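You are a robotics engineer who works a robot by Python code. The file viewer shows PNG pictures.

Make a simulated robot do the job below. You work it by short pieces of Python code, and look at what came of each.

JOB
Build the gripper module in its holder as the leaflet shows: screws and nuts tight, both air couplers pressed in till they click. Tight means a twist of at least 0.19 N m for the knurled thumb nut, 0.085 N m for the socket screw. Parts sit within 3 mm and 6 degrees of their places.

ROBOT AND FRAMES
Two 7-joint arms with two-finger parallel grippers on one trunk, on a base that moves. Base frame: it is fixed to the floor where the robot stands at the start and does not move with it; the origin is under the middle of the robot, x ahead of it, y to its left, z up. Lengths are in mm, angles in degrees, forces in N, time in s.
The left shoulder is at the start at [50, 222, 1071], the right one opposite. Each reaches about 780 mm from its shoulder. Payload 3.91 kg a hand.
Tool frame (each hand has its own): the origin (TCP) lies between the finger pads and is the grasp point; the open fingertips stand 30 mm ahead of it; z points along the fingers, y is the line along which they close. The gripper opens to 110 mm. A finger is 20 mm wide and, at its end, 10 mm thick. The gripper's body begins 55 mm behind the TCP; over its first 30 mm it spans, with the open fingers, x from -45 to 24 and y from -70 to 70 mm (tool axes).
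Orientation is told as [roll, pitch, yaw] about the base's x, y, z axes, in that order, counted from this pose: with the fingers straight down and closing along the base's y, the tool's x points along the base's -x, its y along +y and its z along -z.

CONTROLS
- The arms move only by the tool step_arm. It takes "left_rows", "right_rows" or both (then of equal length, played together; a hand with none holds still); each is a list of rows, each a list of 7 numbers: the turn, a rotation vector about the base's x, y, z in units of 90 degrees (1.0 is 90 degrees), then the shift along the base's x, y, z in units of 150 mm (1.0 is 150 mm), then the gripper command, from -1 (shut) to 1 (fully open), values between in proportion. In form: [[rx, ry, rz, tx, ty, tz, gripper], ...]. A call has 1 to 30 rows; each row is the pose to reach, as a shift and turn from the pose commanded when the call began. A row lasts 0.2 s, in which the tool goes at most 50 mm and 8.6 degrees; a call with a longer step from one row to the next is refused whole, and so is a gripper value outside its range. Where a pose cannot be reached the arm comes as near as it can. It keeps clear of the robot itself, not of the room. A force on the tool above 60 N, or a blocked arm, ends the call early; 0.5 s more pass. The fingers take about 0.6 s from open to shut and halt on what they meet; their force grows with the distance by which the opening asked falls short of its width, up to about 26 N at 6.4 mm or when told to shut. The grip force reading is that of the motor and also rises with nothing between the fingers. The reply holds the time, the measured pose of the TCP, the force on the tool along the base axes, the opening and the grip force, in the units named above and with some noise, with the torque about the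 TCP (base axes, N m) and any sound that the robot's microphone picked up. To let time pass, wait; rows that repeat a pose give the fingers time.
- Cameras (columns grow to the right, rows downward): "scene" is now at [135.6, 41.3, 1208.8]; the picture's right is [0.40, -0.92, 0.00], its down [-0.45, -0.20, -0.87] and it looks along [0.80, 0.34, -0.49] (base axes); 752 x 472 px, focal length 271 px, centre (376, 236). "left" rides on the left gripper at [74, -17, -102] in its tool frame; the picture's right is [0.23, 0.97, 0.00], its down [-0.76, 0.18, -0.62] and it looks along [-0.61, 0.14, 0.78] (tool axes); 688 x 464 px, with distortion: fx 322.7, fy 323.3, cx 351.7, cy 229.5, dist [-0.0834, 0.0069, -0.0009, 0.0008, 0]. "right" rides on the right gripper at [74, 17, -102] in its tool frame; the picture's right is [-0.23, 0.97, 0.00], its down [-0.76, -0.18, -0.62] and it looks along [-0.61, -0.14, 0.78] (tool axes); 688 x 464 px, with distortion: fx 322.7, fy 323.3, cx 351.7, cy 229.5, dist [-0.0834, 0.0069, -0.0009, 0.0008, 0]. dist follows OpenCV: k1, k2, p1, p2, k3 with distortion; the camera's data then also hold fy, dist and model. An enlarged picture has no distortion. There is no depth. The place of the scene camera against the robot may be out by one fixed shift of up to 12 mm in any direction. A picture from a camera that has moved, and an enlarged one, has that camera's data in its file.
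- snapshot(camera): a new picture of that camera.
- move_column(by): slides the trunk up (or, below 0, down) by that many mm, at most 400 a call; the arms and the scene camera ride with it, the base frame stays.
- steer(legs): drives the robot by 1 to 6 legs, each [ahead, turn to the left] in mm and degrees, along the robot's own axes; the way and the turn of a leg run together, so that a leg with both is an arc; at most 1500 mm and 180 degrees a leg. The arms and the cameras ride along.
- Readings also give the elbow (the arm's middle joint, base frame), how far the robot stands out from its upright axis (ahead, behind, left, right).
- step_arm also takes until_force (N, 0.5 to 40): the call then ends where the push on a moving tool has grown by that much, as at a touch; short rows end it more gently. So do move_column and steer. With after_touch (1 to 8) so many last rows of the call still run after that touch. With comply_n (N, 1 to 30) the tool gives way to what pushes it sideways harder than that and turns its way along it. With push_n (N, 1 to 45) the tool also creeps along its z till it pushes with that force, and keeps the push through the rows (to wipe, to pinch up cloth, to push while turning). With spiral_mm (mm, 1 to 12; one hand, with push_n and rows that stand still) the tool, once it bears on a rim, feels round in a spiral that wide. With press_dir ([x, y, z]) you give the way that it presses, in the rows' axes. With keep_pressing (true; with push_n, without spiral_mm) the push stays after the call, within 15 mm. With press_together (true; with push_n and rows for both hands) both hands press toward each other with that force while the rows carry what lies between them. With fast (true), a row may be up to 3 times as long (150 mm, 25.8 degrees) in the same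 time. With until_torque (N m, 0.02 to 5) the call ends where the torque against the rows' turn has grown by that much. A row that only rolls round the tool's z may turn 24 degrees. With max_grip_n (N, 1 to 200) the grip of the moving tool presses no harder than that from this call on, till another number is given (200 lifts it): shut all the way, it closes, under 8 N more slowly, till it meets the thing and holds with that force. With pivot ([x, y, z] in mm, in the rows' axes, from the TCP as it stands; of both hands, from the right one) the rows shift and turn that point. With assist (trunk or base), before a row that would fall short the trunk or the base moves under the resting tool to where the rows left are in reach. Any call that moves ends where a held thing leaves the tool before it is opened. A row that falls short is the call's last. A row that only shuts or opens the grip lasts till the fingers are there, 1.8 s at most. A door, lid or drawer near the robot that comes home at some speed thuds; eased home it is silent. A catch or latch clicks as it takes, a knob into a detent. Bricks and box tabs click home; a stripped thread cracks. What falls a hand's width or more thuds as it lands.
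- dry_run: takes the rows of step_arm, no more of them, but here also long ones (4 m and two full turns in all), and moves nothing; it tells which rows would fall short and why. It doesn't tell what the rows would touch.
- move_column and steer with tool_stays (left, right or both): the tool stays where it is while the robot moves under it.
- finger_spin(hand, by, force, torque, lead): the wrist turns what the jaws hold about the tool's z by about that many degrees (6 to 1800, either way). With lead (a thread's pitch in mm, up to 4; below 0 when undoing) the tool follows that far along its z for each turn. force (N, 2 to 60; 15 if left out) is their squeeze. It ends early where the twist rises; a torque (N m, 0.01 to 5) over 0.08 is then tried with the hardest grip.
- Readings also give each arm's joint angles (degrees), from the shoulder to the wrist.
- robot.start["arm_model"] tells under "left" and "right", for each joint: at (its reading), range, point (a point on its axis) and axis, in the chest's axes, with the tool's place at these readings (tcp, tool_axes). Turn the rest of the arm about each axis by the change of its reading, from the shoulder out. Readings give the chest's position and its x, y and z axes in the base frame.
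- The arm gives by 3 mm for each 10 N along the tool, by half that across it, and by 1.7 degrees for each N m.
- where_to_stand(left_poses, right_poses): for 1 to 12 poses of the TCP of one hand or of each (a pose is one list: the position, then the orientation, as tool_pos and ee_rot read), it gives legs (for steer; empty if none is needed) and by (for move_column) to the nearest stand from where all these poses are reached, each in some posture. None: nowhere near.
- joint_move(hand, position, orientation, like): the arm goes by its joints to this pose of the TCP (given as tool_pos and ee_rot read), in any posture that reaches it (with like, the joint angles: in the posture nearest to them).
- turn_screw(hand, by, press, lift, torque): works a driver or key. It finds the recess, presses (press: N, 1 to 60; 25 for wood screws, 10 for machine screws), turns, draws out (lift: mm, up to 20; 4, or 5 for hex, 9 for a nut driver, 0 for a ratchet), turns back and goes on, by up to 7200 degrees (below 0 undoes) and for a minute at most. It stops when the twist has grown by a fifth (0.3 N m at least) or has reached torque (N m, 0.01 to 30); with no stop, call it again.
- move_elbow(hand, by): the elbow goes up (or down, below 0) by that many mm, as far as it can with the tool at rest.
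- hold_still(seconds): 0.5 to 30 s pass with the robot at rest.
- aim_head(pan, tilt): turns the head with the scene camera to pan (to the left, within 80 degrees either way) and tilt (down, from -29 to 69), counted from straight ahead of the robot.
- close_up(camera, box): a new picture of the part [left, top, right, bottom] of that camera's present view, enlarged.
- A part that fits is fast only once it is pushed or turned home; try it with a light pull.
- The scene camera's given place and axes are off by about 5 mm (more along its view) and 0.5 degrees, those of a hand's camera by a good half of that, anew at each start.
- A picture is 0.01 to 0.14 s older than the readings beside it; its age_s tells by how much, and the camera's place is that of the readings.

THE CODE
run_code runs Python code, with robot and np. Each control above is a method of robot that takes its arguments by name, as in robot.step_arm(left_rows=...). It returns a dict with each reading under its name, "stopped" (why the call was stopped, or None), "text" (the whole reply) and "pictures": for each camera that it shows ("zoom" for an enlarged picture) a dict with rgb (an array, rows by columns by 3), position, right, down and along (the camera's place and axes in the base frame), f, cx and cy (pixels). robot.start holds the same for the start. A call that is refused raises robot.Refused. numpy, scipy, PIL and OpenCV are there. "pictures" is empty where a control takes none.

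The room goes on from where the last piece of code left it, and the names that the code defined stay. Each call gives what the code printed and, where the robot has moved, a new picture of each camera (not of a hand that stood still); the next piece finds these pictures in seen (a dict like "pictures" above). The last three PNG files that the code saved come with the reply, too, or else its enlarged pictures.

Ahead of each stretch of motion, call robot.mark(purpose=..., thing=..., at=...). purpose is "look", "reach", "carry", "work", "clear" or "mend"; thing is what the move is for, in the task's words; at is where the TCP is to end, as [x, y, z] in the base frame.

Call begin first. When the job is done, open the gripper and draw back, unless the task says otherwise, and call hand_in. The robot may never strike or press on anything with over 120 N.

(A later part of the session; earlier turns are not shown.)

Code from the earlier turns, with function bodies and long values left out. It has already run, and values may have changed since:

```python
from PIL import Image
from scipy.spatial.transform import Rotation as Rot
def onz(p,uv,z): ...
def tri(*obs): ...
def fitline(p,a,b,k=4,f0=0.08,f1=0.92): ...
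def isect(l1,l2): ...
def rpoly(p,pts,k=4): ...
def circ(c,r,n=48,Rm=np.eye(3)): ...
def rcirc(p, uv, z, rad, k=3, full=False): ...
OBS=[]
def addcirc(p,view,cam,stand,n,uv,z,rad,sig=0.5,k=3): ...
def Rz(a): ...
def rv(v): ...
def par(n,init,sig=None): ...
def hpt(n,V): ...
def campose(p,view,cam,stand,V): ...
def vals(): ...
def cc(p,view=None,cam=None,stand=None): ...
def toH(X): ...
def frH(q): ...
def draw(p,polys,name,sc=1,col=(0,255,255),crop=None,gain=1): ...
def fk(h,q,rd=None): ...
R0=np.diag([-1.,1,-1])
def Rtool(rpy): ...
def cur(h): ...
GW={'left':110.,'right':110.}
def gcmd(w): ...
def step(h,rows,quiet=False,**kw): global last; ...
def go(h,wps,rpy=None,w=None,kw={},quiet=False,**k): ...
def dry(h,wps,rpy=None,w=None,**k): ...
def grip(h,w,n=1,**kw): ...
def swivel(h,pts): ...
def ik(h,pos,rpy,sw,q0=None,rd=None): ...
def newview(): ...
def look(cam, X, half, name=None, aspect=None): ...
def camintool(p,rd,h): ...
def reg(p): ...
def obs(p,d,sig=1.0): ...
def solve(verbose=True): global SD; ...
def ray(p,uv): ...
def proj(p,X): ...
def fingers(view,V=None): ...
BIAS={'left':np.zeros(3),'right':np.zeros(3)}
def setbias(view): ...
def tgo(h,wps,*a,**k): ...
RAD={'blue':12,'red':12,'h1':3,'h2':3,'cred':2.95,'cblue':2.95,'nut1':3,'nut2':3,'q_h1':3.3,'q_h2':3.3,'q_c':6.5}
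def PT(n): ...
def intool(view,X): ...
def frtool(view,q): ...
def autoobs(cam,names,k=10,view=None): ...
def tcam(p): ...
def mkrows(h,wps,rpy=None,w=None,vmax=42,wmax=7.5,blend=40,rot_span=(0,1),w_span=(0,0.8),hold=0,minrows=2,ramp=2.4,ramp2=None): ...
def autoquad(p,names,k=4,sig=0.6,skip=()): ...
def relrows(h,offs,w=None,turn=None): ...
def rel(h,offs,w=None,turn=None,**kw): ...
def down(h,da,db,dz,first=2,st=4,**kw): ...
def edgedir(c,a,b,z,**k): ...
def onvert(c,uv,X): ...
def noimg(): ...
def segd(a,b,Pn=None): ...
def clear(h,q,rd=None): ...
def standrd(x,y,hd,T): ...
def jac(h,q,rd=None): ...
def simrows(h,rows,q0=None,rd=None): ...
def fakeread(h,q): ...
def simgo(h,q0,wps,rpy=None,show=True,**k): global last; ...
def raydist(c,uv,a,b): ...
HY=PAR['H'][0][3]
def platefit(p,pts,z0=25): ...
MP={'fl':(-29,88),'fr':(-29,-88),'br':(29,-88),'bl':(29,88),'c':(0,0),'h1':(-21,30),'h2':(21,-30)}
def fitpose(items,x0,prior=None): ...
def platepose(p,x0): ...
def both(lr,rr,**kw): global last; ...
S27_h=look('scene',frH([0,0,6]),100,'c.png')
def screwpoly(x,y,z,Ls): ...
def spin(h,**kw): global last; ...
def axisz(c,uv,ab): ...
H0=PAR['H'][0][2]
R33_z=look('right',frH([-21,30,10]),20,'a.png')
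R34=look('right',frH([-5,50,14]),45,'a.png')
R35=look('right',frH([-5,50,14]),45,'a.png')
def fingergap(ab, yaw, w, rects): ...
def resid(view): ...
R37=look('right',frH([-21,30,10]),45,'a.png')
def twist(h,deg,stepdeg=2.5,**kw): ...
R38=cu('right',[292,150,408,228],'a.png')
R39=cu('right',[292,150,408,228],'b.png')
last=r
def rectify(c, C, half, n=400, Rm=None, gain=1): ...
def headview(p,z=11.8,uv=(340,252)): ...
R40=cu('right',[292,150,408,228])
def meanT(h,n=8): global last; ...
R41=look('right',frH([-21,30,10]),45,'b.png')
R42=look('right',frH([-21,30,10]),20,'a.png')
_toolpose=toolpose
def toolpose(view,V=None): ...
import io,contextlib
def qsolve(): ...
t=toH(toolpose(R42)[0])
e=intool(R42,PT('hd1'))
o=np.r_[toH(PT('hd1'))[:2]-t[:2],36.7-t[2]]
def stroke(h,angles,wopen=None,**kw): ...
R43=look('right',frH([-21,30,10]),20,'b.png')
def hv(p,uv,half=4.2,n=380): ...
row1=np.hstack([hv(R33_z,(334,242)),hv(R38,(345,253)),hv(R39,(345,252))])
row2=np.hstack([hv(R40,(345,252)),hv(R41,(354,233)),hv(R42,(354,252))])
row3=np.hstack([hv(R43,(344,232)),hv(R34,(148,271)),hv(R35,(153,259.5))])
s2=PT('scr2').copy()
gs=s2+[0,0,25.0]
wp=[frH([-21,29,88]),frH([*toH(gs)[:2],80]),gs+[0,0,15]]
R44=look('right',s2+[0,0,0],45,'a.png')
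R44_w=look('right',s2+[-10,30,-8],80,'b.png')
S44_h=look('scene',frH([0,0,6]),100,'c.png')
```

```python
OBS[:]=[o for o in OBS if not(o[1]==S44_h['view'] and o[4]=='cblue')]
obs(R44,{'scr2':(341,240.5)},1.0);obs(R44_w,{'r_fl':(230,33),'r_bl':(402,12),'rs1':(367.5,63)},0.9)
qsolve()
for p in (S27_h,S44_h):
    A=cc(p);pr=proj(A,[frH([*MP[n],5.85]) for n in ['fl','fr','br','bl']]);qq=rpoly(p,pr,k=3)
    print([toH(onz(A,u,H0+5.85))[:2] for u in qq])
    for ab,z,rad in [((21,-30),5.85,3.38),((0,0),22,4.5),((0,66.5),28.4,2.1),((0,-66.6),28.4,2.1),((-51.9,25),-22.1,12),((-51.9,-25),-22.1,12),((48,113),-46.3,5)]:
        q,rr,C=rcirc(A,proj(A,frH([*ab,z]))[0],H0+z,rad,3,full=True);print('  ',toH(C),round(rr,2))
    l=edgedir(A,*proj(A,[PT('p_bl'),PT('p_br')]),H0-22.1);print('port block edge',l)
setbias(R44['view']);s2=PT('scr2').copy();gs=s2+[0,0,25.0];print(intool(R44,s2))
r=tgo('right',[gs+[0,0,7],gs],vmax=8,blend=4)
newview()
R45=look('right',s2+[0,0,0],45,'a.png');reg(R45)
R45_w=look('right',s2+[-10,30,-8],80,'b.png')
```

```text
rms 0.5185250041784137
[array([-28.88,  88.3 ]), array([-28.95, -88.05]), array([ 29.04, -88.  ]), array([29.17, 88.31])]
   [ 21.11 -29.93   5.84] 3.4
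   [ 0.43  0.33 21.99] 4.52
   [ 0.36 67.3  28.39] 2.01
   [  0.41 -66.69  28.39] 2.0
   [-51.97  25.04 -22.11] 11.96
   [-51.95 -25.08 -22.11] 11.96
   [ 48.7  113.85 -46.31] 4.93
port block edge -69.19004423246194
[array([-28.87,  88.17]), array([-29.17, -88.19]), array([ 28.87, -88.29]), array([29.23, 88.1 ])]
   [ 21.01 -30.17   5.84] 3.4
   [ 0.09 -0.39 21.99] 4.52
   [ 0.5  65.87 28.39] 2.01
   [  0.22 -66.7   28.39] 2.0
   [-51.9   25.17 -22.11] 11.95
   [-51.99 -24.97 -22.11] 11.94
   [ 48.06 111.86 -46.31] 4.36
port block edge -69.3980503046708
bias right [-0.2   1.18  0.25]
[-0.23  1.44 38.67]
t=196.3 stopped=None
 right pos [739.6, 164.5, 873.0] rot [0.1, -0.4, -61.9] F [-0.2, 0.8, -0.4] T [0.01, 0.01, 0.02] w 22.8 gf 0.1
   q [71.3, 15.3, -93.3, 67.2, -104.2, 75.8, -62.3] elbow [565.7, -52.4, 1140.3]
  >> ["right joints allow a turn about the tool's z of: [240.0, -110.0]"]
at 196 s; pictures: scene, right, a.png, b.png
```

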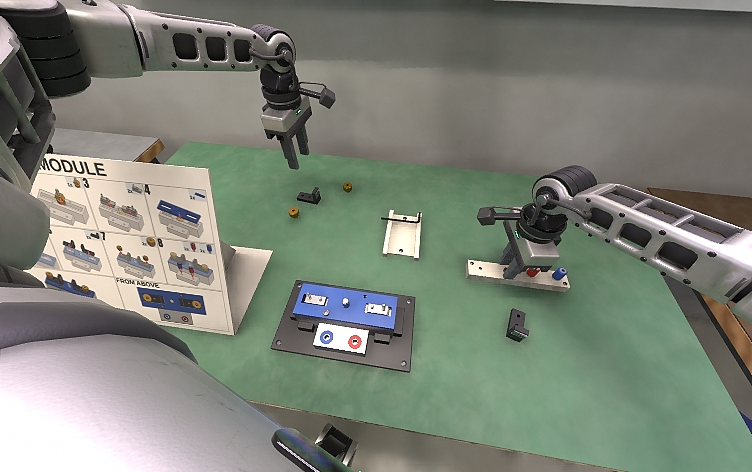

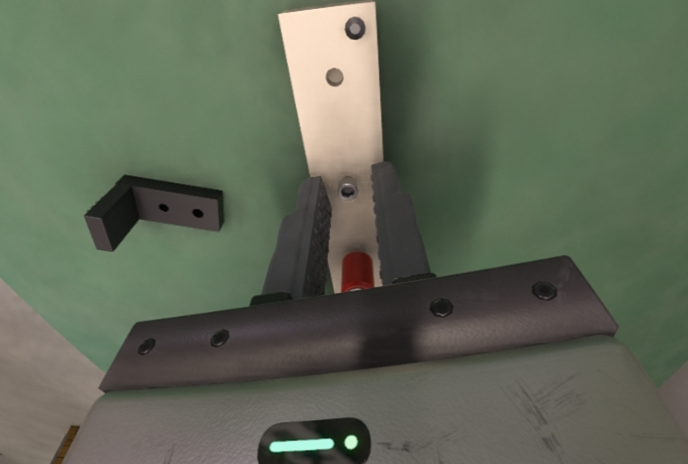

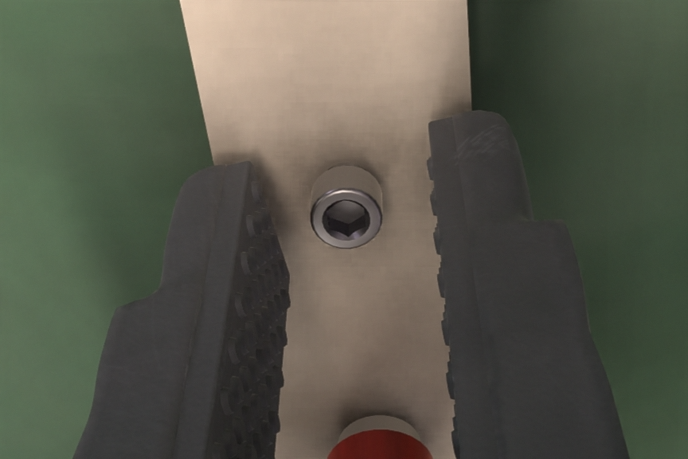

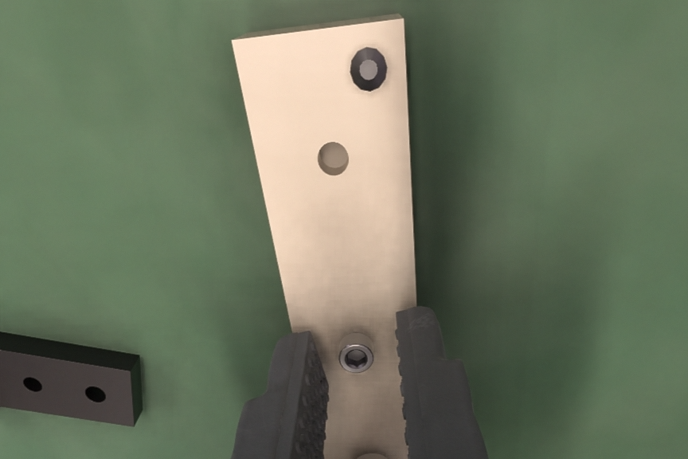

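```python
obs(R45,{'scr2':(346,219.5)},1.0);obs(R45_w,{'r_fl':(231,40),'r_bl':(404,18),'rs1':(368.5,69.5)},0.9)
qsolve();e=intool(R45,PT('scr2'));print(e)
o=toH(PT('scr2')+[0,0,25.2])-toH(toolpose(R45)[0]);print(o);assert np.abs(o).max()<2.5
R45_j=look('right',frH([40,-312,-45]),55);
r=step('right',relrows('right',[o],w=18)+relrows('right',[o,o],w=0))
newview();R46=look('right',s2,30,'c.png');reg(R46)
assert 7.5<r['right_gripper_width']<10.6
robot.mark(purpose='carry',thing='second socket screw to the rear hole of the plate',at=frH([21,-30,41]).tolist())
BIAS['right']=np.array([0.3,0,0.])
wp=[frH([*toH(cur('right')[0])[:2],88]),frH([21,-30,88]),frH([21,-30,57])]
qr=simgo('right',None,wp,[0,0,35],blend=40,rot_span=(0.1,0.9))
r=tgo('right',wp,[0,0,35],blend=40,vmax=32,ramp=6,ramp2=4,rot_span=(0.1,0.9))
newview()
if not r['stopped']:
    autoobs('right',['blue','red','ph2'],k=12)
    autoobs('scene',['blue','red'])
    R47=look('right',frH([21,-30,18]),40,'a.png');reg(R47)
    S47=look('scene',frH([21,-30,15]),70,'b.png')
```

```text
rms 0.5186463187598723
[ 0.24 -1.26 25.37]
[-1.24 -0.09 -0.17]
t=197.2 stopped=None
 right pos [738.6, 163.3, 873.8] rot [0.1, -0.4, -61.9] F [0.0, 0.0, -0.2] T [-0.04, -0.03, 0.0] w 8.3 gf 26.1
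   q [71.3, 15.5, -93.3, 67.6, -104.2, 75.8, -62.2] elbow [565.0, -54.3, 1138.4]
  >> ["right joints allow a turn about the tool's z of: [240.0, -110.0]"]
   [ 139. -304.   46.] [  76.   18.  -92.   73. -102.   80.  -62.] sw -3 m 35 [677. 523. 522.]
   [ 131. -285.   84.] [ 79.  18. -91.  78. -99.  84. -72.] sw -3 m 31 [679. 508. 503.]
   [ 113. -243.   88.] [  80.   15.  -92.   83. -100.   85.  -78.] sw -3 m 30 [675. 466. 459.]
   [  94. -200.   88.] [  80.   11.  -93.   87. -100.   85.  -85.] sw -3 m 30 [666. 424. 415.]
   [  76. -157.   88.] [  80.    6.  -94.   88. -100.   85.  -93.] sw -3 m 29 [649. 383. 370.]
   [  57. -114.   88.] [  80.    0.  -95.   89. -100.   85. -101.] sw -4 m 23 [624. 343. 326.]
   [ 38. -71.  88.] [  80.   -6.  -96.   88. -100.   85. -109.] sw -4 m 17 [590. 305. 282.]
   [ 20. -29.  73.] [  78.  -14.  -98.   84. -101.   84. -114.] sw -4 m 9 [553. 266. 238.]
   [ 20. -29.  57.] [  76.  -14. -100.   83. -103.   82. -115.] sw -4 m 9 [549. 262. 237.]
t=201.6 stopped=None
 right pos [527.4, 379.7, 929.0] rot [0.0, 0.1, 35.0] F [0.2, -0.1, 0.2] T [0.01, 0.01, 0.03] w 8.3 gf 26.2
   q [76.5, -13.8, -100.1, 83.0, -102.2, 81.8, -114.6] elbow [560.4, 97.1, 1164.7]
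  >> ["right joints allow a turn about the tool's z of: [310.0, -50.0]"]
blue d [-1.14 -0.12] r 11.94 ok
red d [-1.21 -0.17] r 11.94 ok
ph2 d [-1.33 -0.43] r 3.43 ok
blue d [-0.41 -0.08] r 11.96 ok
red d [-0.51 -0.14] r 11.94 ok
at 202 s; pictures: scene, right, c.png, a.png, b.png
```

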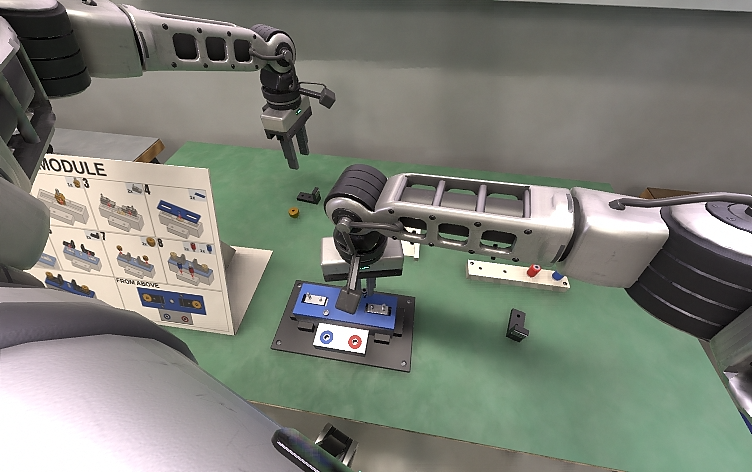

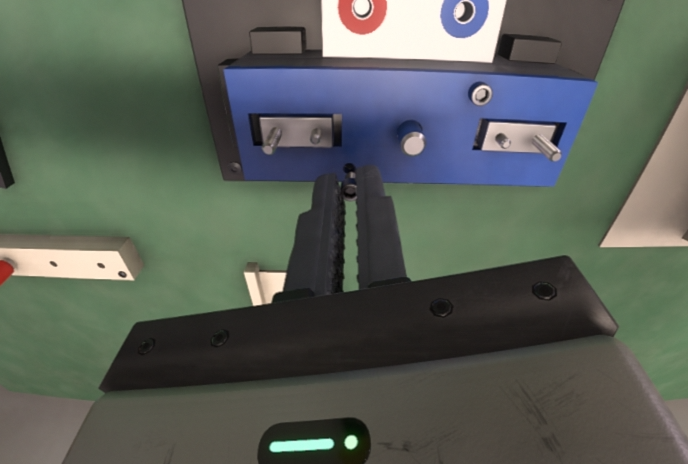

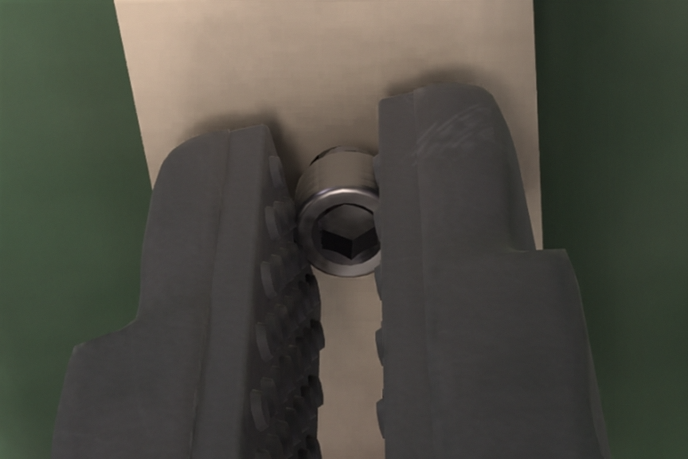

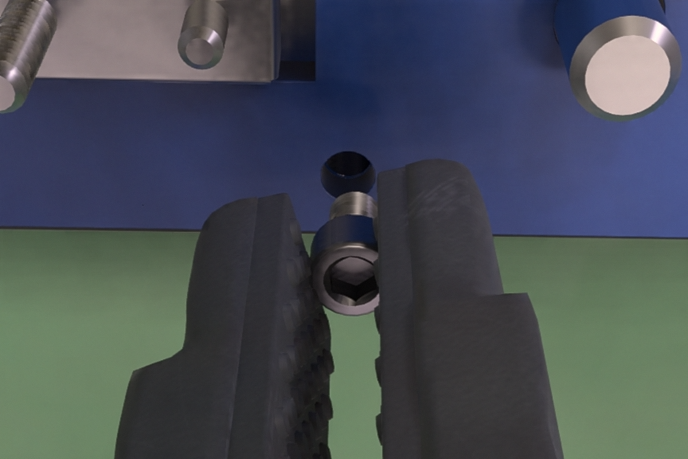

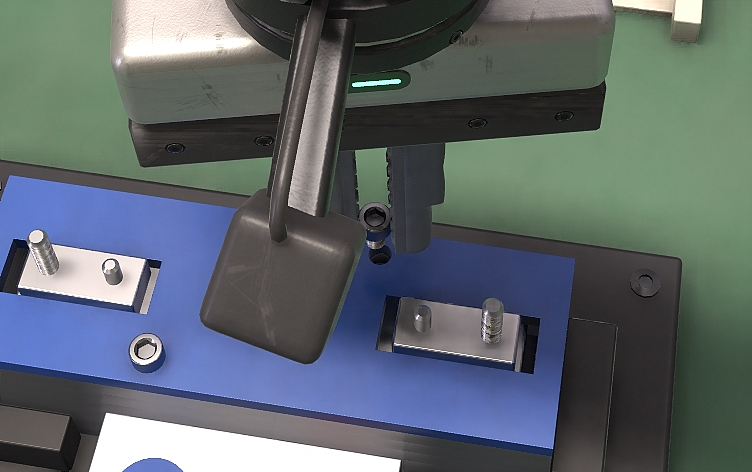

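```python
obs(S47,{'hd1':(145.5,349)},0.8)
qsolve()
B=cc(R47);A=cc(S47)
X,e=tri((A,(374.5,217)),(B,(351,282)));print('head',toH(X),e,intool(R47,X),onz(tcam(R47),(351,282),25.3),onz(tcam(R46),(350,234),25.3))
t,Rt=toolpose(R47);print(toH(t),toH(PT('ph2')))
R47_z=look('right',frH([21,-30,22]),18)
hq=onz(tcam(R47),(351,282),25.3)
pol=[frtool(R47,c_) for c_ in screwpoly(hq[0],hq[1],25.3,10)]
draw(cc(R47_z),pol,'a.png',sc=2.5,crop=(240,70,460,380),gain=1.6)
draw(A,pol+[(circ(PT('ph2'),3.38),(255,0,255))],'b.png',sc=7,crop=(335,185,420,280),gain=1.4)
```

```text
rms 0.5196113995366946
head [ 19.47 -29.66  33.08] [0.12, 0.12] [ 0.88 -0.13 23.43] [-0.38 -0.36 25.3 ] [-0.26  0.07 25.3 ]
[ 20.33 -29.32  56.51] [ 21.09 -30.1    5.83]
at 202 s; pictures: a.png, b.png
```

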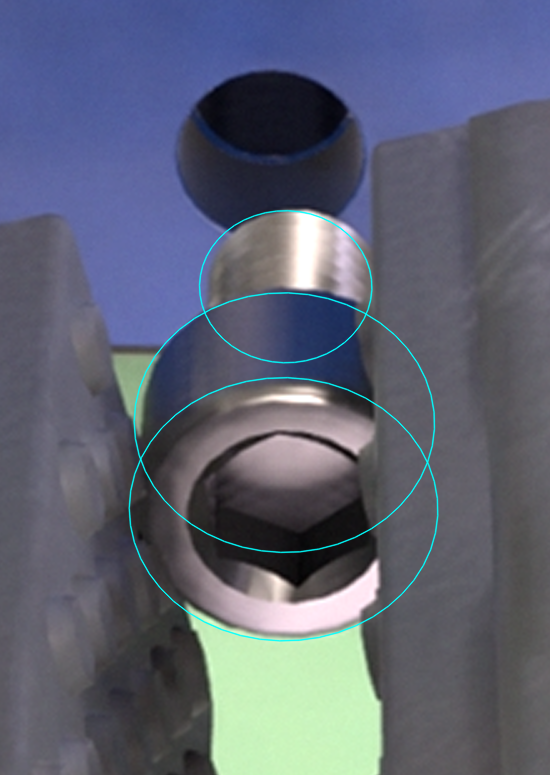

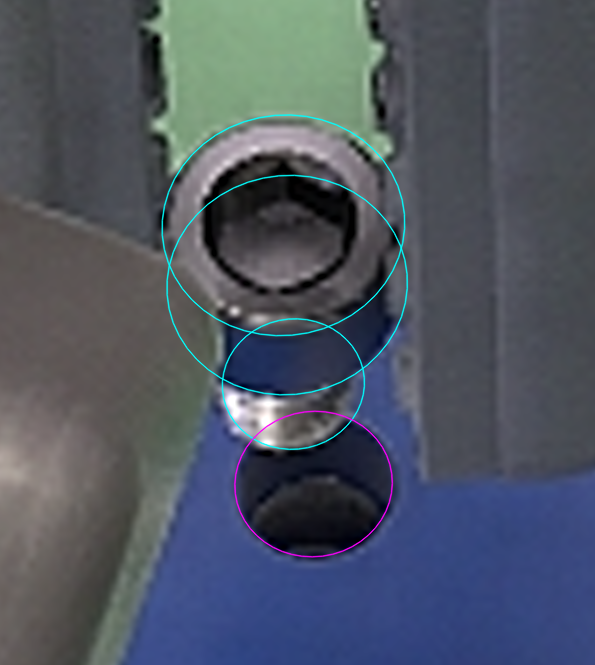

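```python
setbias(R47['view'])
r=down('right',0.45,-0.8,18,first=2,st=2.6,until_force=4)
newview()
autoobs('right',['blue','red'],k=12)
R48=look('right',frH([21,-30,12]),40,'a.png');reg(R48)
S48=look('scene',frH([21,-30,15]),70,'b.png')
qsolve()
t,Rt=toolpose(R48);print(toH(t),Rot.from_matrix(Rt@R0).as_euler('xyz',degrees=True))
def rollrows(h,angles,w,dz=0,o=(0,0,0),tot=None):
    ax=np.array([0,0,-1.]);tot=tot or max(np.abs(angles)) or 1;o=Rz(HY)@np.array(o,float)
    return [[float(v) for v in(*(ax*a/90),*((o+[0,0,-dz*abs(a)/tot])/150),gcmd(w))] for a in angles]
ANG=np.cumsum([14,22,23,23,23,23,23,23,23,23,22,15,7]);print(ANG)
print(robot.dry_run(right_rows=rollrows('right',ANG,0,0.73))['text'])
```

```text
bias right [ 1.04 -0.73  1.04]
t=203.9 stopped=stopped in row 8 (right hand): the force on the tool changed by as much as was asked; the commanded pose now lies on the row's line, as far along as the tool got
 right pos [529.9, 378.7, 914.3] rot [0.0, 0.1, 35.0] F [0.2, -0.5, -0.4] T [-0.02, -0.02, -0.05] w 8.3 gf 25.8
   q [75.1, -13.9, -101.6, 81.7, -103.3, 80.3, -115.2] elbow [559.5, 95.1, 1158.0]
  >> ["right joints allow a turn about the tool's z of: [310.0, -50.0]", "stopped in row 8 (right hand): the force on the tool changed by as much as was asked; the commanded pose now lies on the row's line, as far along as the tool got"]
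blue d [-1.46 -1.47] r 11.94 ok
red d [-1.5  -1.51] r 11.93 ok
rms 0.5189744385572961
[ 20.97 -30.06  40.94] [-0.04  0.08 35.06]
[ 14  36  59  82 105 128 151 174 197 220 242 257 264]
every row is in reach
at 204 s; pictures: scene, right, a.png, b.png
```

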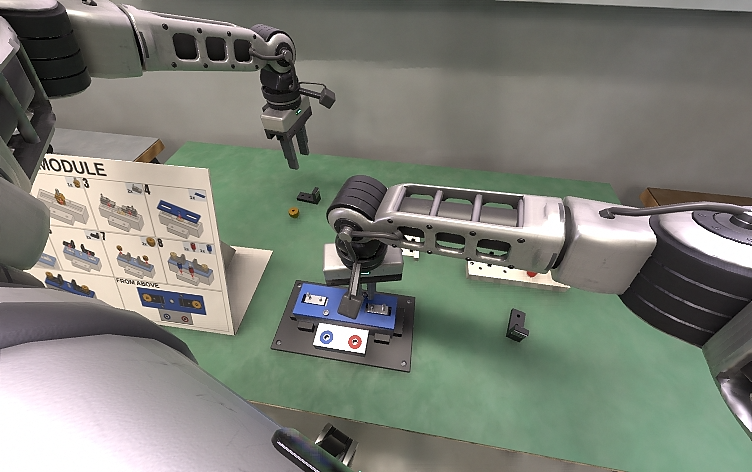

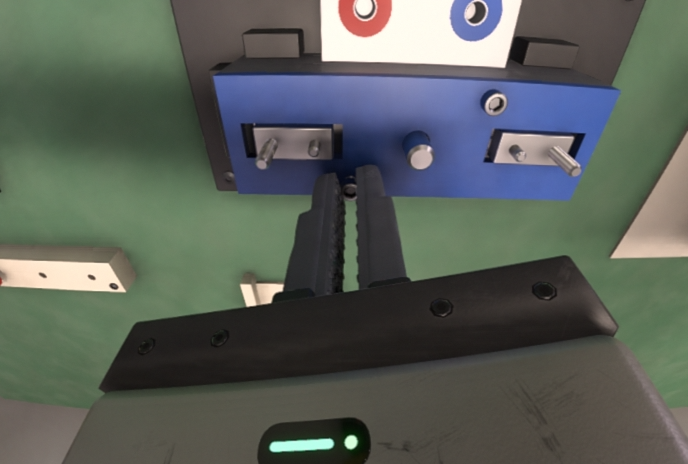

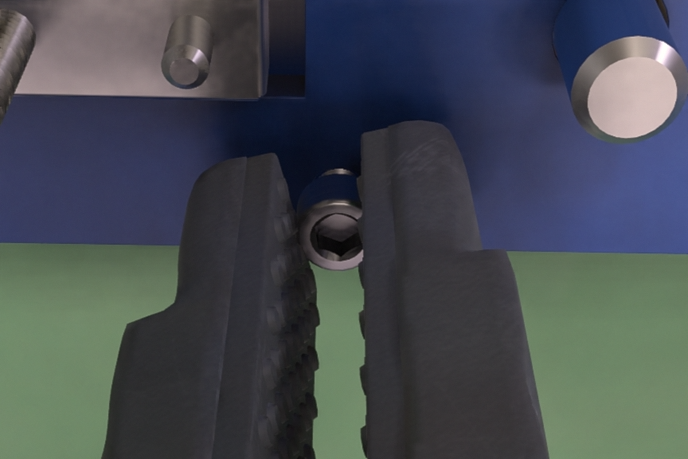

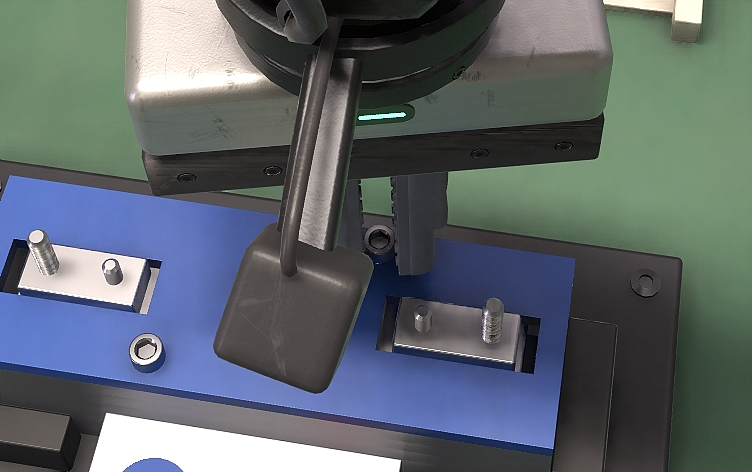

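```python
robot.mark(purpose='work',thing='second socket screw: turn it in',at=frH([21,-30,39.3]).tolist())
print('head0',axisz(cc(R48),(337,236),(21,-30.05)))
r=step('right',rollrows('right',ANG,0,0.73,o=(0,0,-0.25)),until_torque=0.06,fast=True)
assert not r['stopped']
newview();autoobs('right',['blue','red'],k=12);R49=look('right',frH([21,-30,12]),40,'a.png');reg(R49)
r=step('right',rollrows('right',[0]+list(-ANG),17))
newview();autoobs('right',['blue','red'],k=12);R50=look('right',frH([21,-30,12]),40,'b.png');reg(R50)
S50=look('scene',frH([21,-30,15]),70,'c.png')
qsolve()
for p in (R49,R50):
    t,Rt=toolpose(p);print(toH(t),Rot.from_matrix(Rt@R0).as_euler('xyz',degrees=True))
```

```text
head0 (np.float64(15.7), array([ 21.  , -30.22,  15.7 ]))
t=206.9 stopped=None
 right pos [528.1, 379.0, 914.5] rot [0.1, 0.2, 130.9] F [-0.8, 0.1, -0.3] T [0.0, -0.01, -0.01] w 8.2 gf 25.9
   q [54.0, -13.4, -81.9, 81.6, -127.6, 99.6, 139.8] elbow [513.7, 92.7, 1067.2]
  >> ["right joints allow a turn about the tool's z of: [50.0, -320.0]"]
blue d [ 1.37 -0.48] r 11.95 ok
red d [ 1.   -0.63] r 11.95 ok
t=210.3 stopped=None
 right pos [527.8, 378.8, 914.6] rot [0.3, 0.2, 35.3] F [0.3, 0.7, -0.7] T [0.0, 0.02, -0.01] w 17.5 gf 0.1
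   q [78.1, -14.5, -104.6, 81.8, -99.7, 77.0, -114.9] elbow [560.4, 101.9, 1168.4]
  >> ["right joints allow a turn about the tool's z of: [310.0, -50.0]"]
blue d [ 0.53 -0.9 ] r 11.92 ok
red d [ 0.57 -0.81] r 11.93 ok
rms 0.5258576515854667
[ 20.7  -30.51  40.11] [  0.11   0.16 130.99]
[ 20.97 -29.98  40.32] [ 0.23  0.22 35.33]
at 210 s; pictures: scene, right, a.png, b.png, c.png
```

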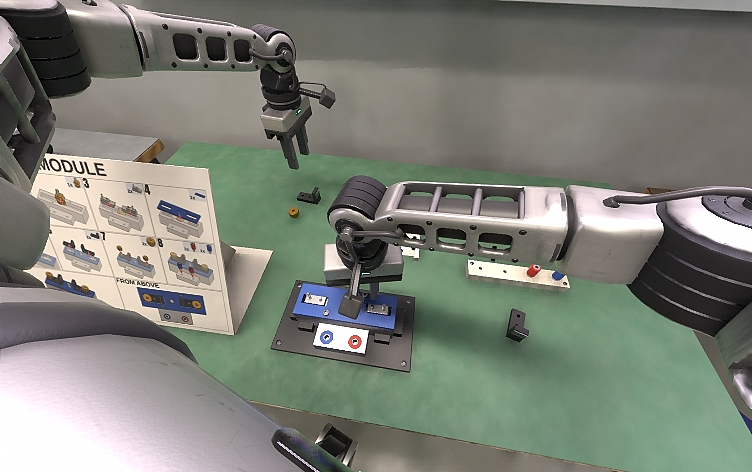

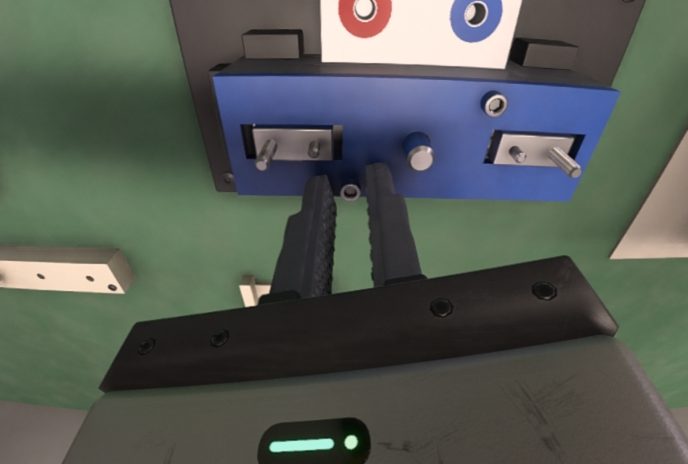

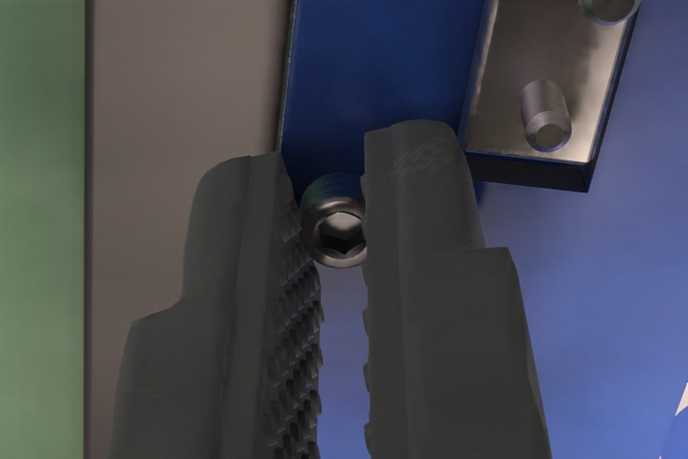

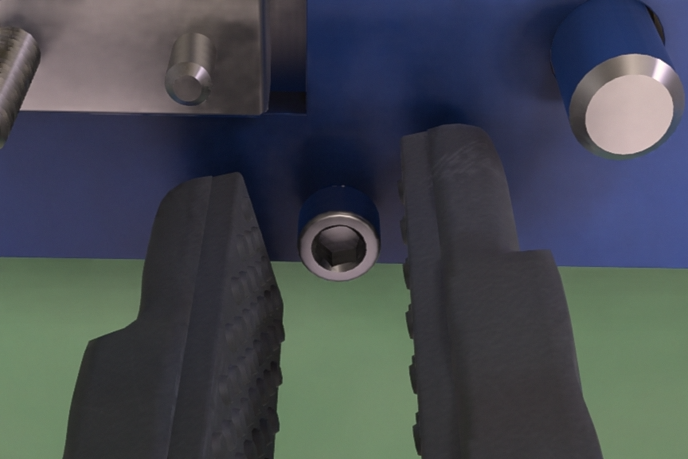

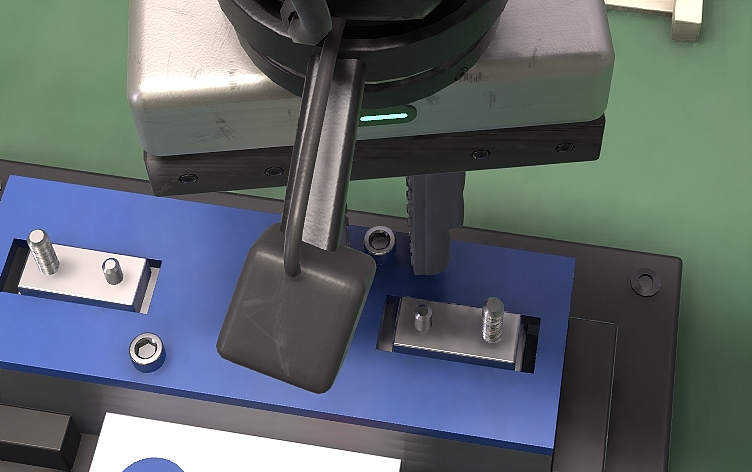

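```python
z1=axisz(cc(R50),(339,248.5),(21,-30.05));print('head1',z1)
assert z1[0]<15.35
def headz(ab,zg,name=None):
    newview();autoobs('right',['blue','red'],k=12);p=look('right',frH([*ab,12]),40,name);reg(p);qsolve()
    c=cc(p);q,rr,C=rcirc(c,proj(c,frH([*ab,zg]))[0],H0+zg,3.2,4,full=True);z=axisz(c,q,ab)
    print('   head',z,'r %.2f'%rr,'tool',toH(toolpose(p)[0]));return p,z[0]
zg=z1[0];nst=1
for k,dz in enumerate([0.73,0.2,0,0]):
    r=grip('right',0,quiet=True)
    if not 7.5<r['right_gripper_width']<10.5: print('odd width',r['right_gripper_width']);break
    r=step('right',rollrows('right',ANG,0,dz),until_torque=0.06,fast=True);nst+=1;zg-=0.733
    if r['stopped'] or k==3: break
    r=step('right',rollrows('right',[0]+list(-ANG),17),quiet=True)
    p,zm=headz((21,-30.05),zg)
    if np.hypot(*(toH(toolpose(p)[0])[:2]-[21,-30.05]))>0.9: print('drift');break
print('strokes',nst)
R55,zm=headz((21,-30.05),zg,'a.png')
```

```text
head1 (np.float64(15.5), array([ 21.  , -29.94,  15.5 ]))
Traceback (most recent call last):
  File "code90", line 3, in <module>
    assert z1[0]<15.35
           ^^^^^^^^^^^
AssertionError
at 210 s; pictures: none, as the robot has not moved
```

```python
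for p,uv in [(R48,(337,236)),(R49,(340,233)),(R50,(339,248.5)),(S48,(379,240)),(S50,(379.5,242))]:
    c=cc(p);q,rr,C=rcirc(c,uv,H0+15.3,3.2,2,full=True);print(p['view'],q,round(rr,2),toH(C),axisz(c,q,(21,-30.05)))
for p in (S48,S50):
    c=cc(p);q,rr,C=rcirc(c,(146,349),H0+11.8,3.2,2,full=True);print(p['view'],q,round(rr,2),toH(C))
for p,uv in [(R48,(185,71)),(R49,(550,137)),(R50,(188,88))]:
    c=cc(p);q,rr,C=rcirc(c,uv,H0+16.6,1.7,2,full=True);print('pin',p['view'],q,round(rr,2),toH(C))
for p,a,b in [(R48,(10,243),(170,245)),(R48,(520,251),(680,253)),(R50,(10,257),(135,259)),(R50,(565,266),(680,267)),(R49,(291,5),(278,145))]:
    c=cc(p);l=fitline(p,a,b,k=3);print('edge',p['view'],toH(onz(c,l[0],H0+5.85)))
```

```text
R45 [337.61 237.17] 3.23 [ 21.45 -30.14  15.23] (np.float64(15.94), array([ 21.  , -30.14,  15.94]))
R46 [340.01 235.74] 3.16 [ 20.93 -30.52  15.23] (np.float64(14.5), array([ 20.87, -30.06,  14.5 ]))
R47 [338.41 248.33] 3.23 [ 21.14 -30.01  15.23] (np.float64(15.46), array([ 21.  , -30.01,  15.46]))
S45 [378.8  238.89] 3.25 [ 20.77 -30.06  15.23] (np.float64(14.77), array([ 20.99, -30.01,  14.77]))
S47 [379.06 239.74] 3.27 [ 20.45 -30.25  15.23] (np.float64(14.04), array([ 21.02, -30.11,  14.04]))
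S45 [145.31 348.62] 3.28 [-21.46  30.    11.73]
S47 [145.45 348.13] 3.27 [-21.37  29.94  11.73]
pin R45 [183.56  70.96] 1.53 [  0.42 -46.65  16.53]
pin R46 [550.42 137.75] 1.72 [ -0.27 -46.51  16.53]
pin R47 [186.93  88.17] 1.5 [  0.66 -46.56  16.53]
edge R45 [ 28.92 -61.72   5.78]
edge R45 [28.98  3.77  5.78]
edge R47 [ 29.13 -63.45   5.78]
edge R47 [29.07  6.26  5.78]
edge R46 [ 28.9  -46.12   5.78]
at 210 s; pictures: none, as the robot has not moved
```

```python
def headz(ab,zg,name=None):
    newview();autoobs('right',['blue','red'],k=12);p=look('right',frH([*ab,12]),40,name);reg(p);qsolve()
    c=cc(p);q,rr,C=rcirc(c,proj(c,frH([*ab,zg]))[0],H0+zg,3.2,3,full=True);z=axisz(c,q,ab)
    print('   head',z,'r %.2f'%rr,'tool',toH(toolpose(p)[0]));return p,z[0]
zg=15.1;nst=1
for k,dz in enumerate([0.73,0.2,0,0]):
    r=grip('right',0,quiet=True)
    if not 7.5<r['right_gripper_width']<10.5: print('odd width',r['right_gripper_width']);break
    r=step('right',rollrows('right',ANG,0,dz),until_torque=0.06,fast=True);nst+=1;zg-=0.733
    if r['stopped'] or k==3: break
    r=step('right',rollrows('right',[0]+list(-ANG),17),quiet=True)
    p,zm=headz((21,-30.05),zg)
    if np.hypot(*(toH(toolpose(p)[0])[:2]-[21,-30.05]))>0.9: print('drift');break
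print('strokes',nst)
R55,zm=headz((21,-30.05),zg,'a.png')
```

```text
>> ["right joints allow a turn about the tool's z of: [310.0, -50.0]"]
t=213.9 stopped=None
 right pos [528.4, 378.8, 914.0] rot [0.0, 0.2, 131.1] F [-0.5, -1.0, 0.0] T [0.0, 0.0, 0.01] w 9.1 gf 25.8
   q [54.7, -13.2, -82.7, 81.6, -126.8, 98.8, 140.1] elbow [519.7, 90.8, 1074.8]
  >> ["right joints allow a turn about the tool's z of: [50.0, -320.0]"]
  >> ["right joints allow a turn about the tool's z of: [310.0, -50.0]"]
blue d [-0.12 -2.02] r 11.90 ok
red d [ 0.13 -1.79] r 11.92 ok
rms 0.5340076478941972
   head (np.float64(14.5), array([ 20.99, -29.62,  14.5 ])) r 3.21 tool [ 21.16 -30.16  39.3 ]
  >> ["right joints allow a turn about the tool's z of: [310.0, -50.0]"]
t=221.1 stopped=None
 right pos [528.9, 378.2, 911.8] rot [-0.2, 0.2, 131.0] F [1.0, -1.3, 0.7] T [-0.01, -0.05, 0.04] w 8.6 gf 26.1
   q [55.4, -13.0, -83.7, 81.6, -125.9, 97.8, 140.7] elbow [521.4, 90.8, 1076.2]
  >> ["right joints allow a turn about the tool's z of: [50.0, -320.0]"]
  >> ["right joints allow a turn about the tool's z of: [310.0, -50.0]"]
blue d [ 0.04 -2.08] r 11.90 ok
red d [ 0.3 -1.8] r 11.92 ok
rms 0.5451417114253944
   head (np.float64(14.12), array([ 20.99, -29.5 ,  14.12])) r 3.23 tool [ 20.6  -30.07  39.82]
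  >> ["right joints allow a turn about the tool's z of: [310.0, -50.0]"]
t=228.6 stopped=None
 right pos [529.9, 378.2, 912.0] rot [0.1, 0.3, 131.2] F [-0.1, 1.1, 0.1] T [-0.01, 0.01, -0.01] w 8.6 gf 25.7
   q [56.1, -13.0, -84.2, 81.6, -125.1, 97.6, 141.0] elbow [524.2, 90.6, 1076.2]
  >> ["right joints allow a turn about the tool's z of: [50.0, -320.0]"]
  >> ["right joints allow a turn about the tool's z of: [310.0, -50.0]"]
blue d [0.2  0.47] r 11.96 ok
red d [0.05 0.34] r 11.96 ok
rms 0.5466220235471755 |   out R49 blue [-0.16  2.41]
   head (np.float64(12.79), array([ 21.  , -30.23,  12.79])) r 3.21 tool [ 21.31 -30.63  39.81]
  >> ["right joints allow a turn about the tool's z of: [310.0, -50.0]"]
t=236.8 stopped=None
 right pos [529.4, 378.6, 911.9] rot [-0.1, 0.0, 131.1] F [-1.2, 0.4, -3.0] T [0.06, 0.01, 0.0] w 8.7 gf 25.8
   q [56.5, -12.9, -84.5, 81.8, -124.7, 97.1, 141.3] elbow [525.2, 92.3, 1077.0]
  >> ["right joints allow a turn about the tool's z of: [50.0, -320.0]"]
strokes 5
blue d [ 0.29 -1.26] r 11.93 ok
red d [ 0.07 -1.24] r 11.94 ok
rms 0.5464482375656355 |   out R49 blue [-0.16  2.44]
   head (np.float64(11.89), array([ 20.9 , -30.06,  11.89])) r 3.13 tool [ 20.71 -30.14  38.72]
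at 237 s; pictures: scene, right, a.png
```

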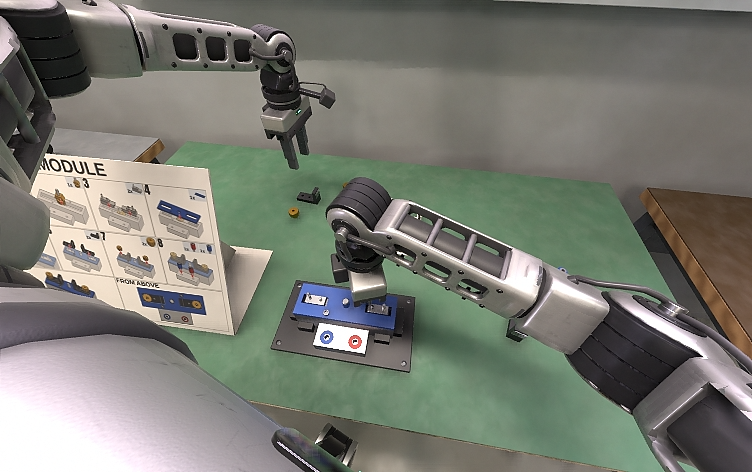

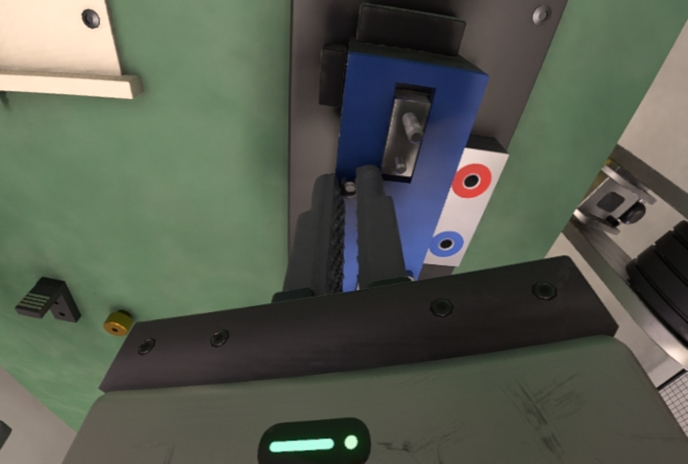

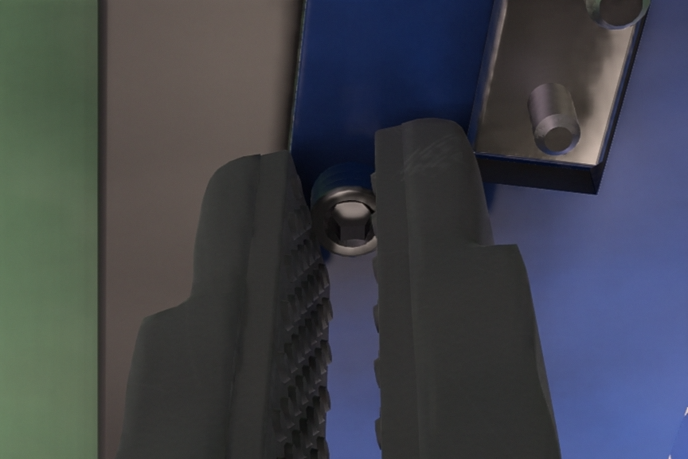

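```python
RAD['hd1']=3.25
r=step('right',rollrows('right',[0]+list(-np.cumsum([14,22,23,23,22,21,16])),17))
def locate(h,names,X,half=40,name=None):
    newview();autoobs(h,names,k=12);p=look(h,X,half,name);reg(p);qsolve();t,Rt=toolpose(p)
    print('tool',toH(t),Rot.from_matrix(Rt@R0).as_euler('xyz',degrees=True));return p
p=locate('right',['blue','red','hd1'],frH([21,-30,12]),20,'a.png');R56=p
o=np.array([21,-30.05,36.9])-toH(toolpose(p)[0]);print(o);assert np.abs(o).max()<3.5
robot.mark(purpose='work',thing='second socket screw: tighten',at=frH([21,-30,37]).tolist())
r=step('right',relrows('right',[o,o])+relrows('right',[o,o],w=0))
r=step('right',rollrows('right',[12,26,40,54,66],0),until_torque=0.11,fast=True)
R57=locate('right',['blue','red','hd1'],frH([21,-30,12]),20,'b.png')
```

```text
t=239.8 stopped=None
 right pos [528.0, 377.7, 913.1] rot [0.1, 0.2, -87.9] F [-0.3, 0.2, 0.4] T [-0.01, -0.04, -0.01] w 16.6 gf 0.0
   q [71.0, -13.1, -98.3, 82.0, -108.0, 83.7, 7.0] elbow [555.3, 92.4, 1141.3]
  >> ["right joints allow a turn about the tool's z of: [190.0, -180.0]"]
blue d [ 0.32 -0.63] r 11.85 ok
red d [ 0.08 -0.31] r 11.84 ok
hd1 d [-0.   -0.84] r 3.24 ok
rms 0.5491892838561105 |   out R49 blue [-0.18  2.45]
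tool [ 20.29 -29.98  39.79] [  0.14   0.2  -87.9 ]
[ 0.71 -0.07 -2.89]
t=241.0 stopped=None
 right pos [528.9, 378.1, 909.6] rot [0.1, 0.2, -87.8] F [-1.0, 0.7, 1.0] T [-0.06, 0.01, 0.0] w 8.2 gf 26.5
   q [70.8, -13.2, -98.5, 81.5, -108.1, 83.4, 6.7] elbow [552.5, 92.3, 1140.0]
  >> ["right joints allow a turn about the tool's z of: [190.0, -180.0]"]
t=242.4 stopped=None
 right pos [529.3, 378.0, 909.4] rot [-0.1, 0.1, -154.2] F [-3.2, 1.3, -0.2] T [-0.02, 0.09, 0.0] w 8.2 gf 25.9
   q [64.7, -12.6, -92.6, 81.3, -114.8, 89.3, 70.5] elbow [544.4, 88.6, 1112.6]
  >> ["right joints allow a turn about the tool's z of: [130.0, -240.0]"]
blue d [0. 0.] r 12.00 REJECTED
red d [ 1.52 -4.7 ] r 12.00 REJECTED
hd1 d [1.2  0.95] r 3.34 ok
rms 0.5485069001689105 |   out R49 blue [-0.19  2.45]
tool [ 20.38 -30.22  37.41] [  -0.13    0.02 -154.2 ]
at 242 s; pictures: scene, right, a.png, b.png
```

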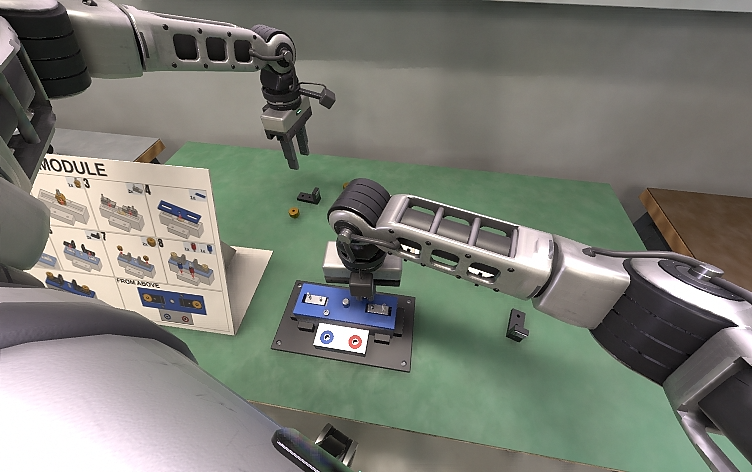

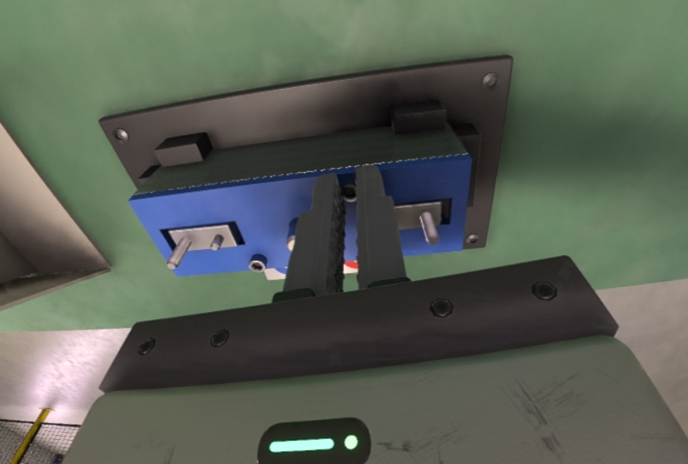

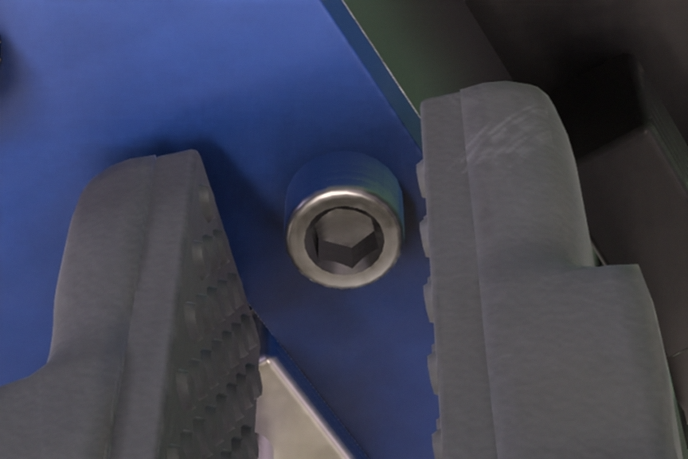

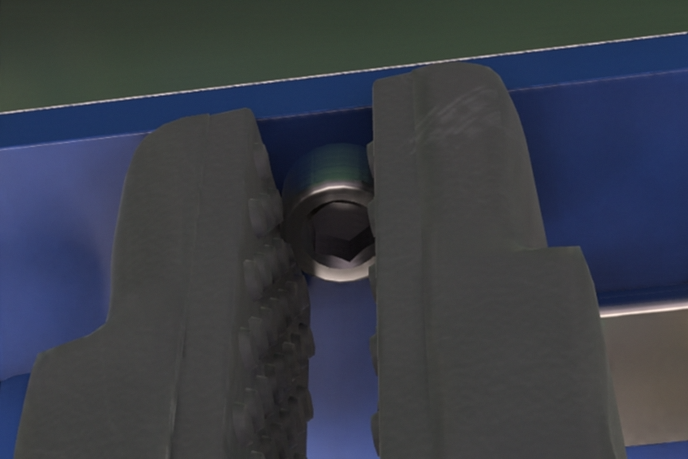

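```python
def shortstroke(o=(0,0,0),ang=(12,26,40,54,66,72),tq=0.11):
    back=-last['right_ee_rot'][2]-86
    r=step('right',rollrows('right',[0],17)+rollrows('right',list(-back*np.array([0.2,0.48,0.78,1])),17,o=o)+rollrows('right',[-back],17,o=o)+rollrows('right',[-back,-back],0,o=o))
    return step('right',rollrows('right',list(ang),0),until_torque=tq,fast=True)
r=shortstroke(o=(-0.25,0.25,0))
R58=locate('right',['hd1'],frH([21,-30,12]),20,'b.png')
def hv2(p,ab,z=11.8,half=4.6,n=380):
    im=rectify(cc(p),frH([*ab,z]),half,n).astype(float).mean(-1)
    im=np.log(im+6);lo,hi=np.percentile(im,[1,90]);return np.clip((im-lo)/(hi-lo)*255,0,255).astype(np.uint8)
Image.fromarray(np.hstack([hv2(p,(21,-30)) for p in (R56,R57,R58)])).save('a.png')
```

```text
t=244.8 stopped=None
 right pos [530.0, 378.2, 909.5] rot [0.0, 0.3, -85.7] F [-0.9, -0.1, -0.3] T [-0.02, -0.03, 0.02] w 8.8 gf 26.4
   q [71.2, -13.2, -98.9, 81.5, -107.6, 82.9, 4.4] elbow [554.4, 95.4, 1142.7]
  >> ["right joints allow a turn about the tool's z of: [190.0, -170.0]"]
t=246.8 stopped=None
 right pos [530.0, 379.7, 910.5] rot [0.1, 0.2, -157.5] F [1.4, -2.1, 0.5] T [-0.01, -0.01, 0.09] w 8.4 gf 26.2
   q [64.6, -12.8, -92.7, 81.3, -115.2, 89.4, 73.9] elbow [541.1, 91.2, 1112.9]
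  >> ["right joints allow a turn about the tool's z of: [120.0, -250.0]"]
hd1 d [0.65 0.26] r 3.35 ok
rms 0.5478819569991888 |   out R49 blue [-0.19  2.46]
tool [ 21.51 -29.94  37.22] [   0.08    0.18 -157.5 ]
at 247 s; pictures: scene, right, b.png, a.png
```

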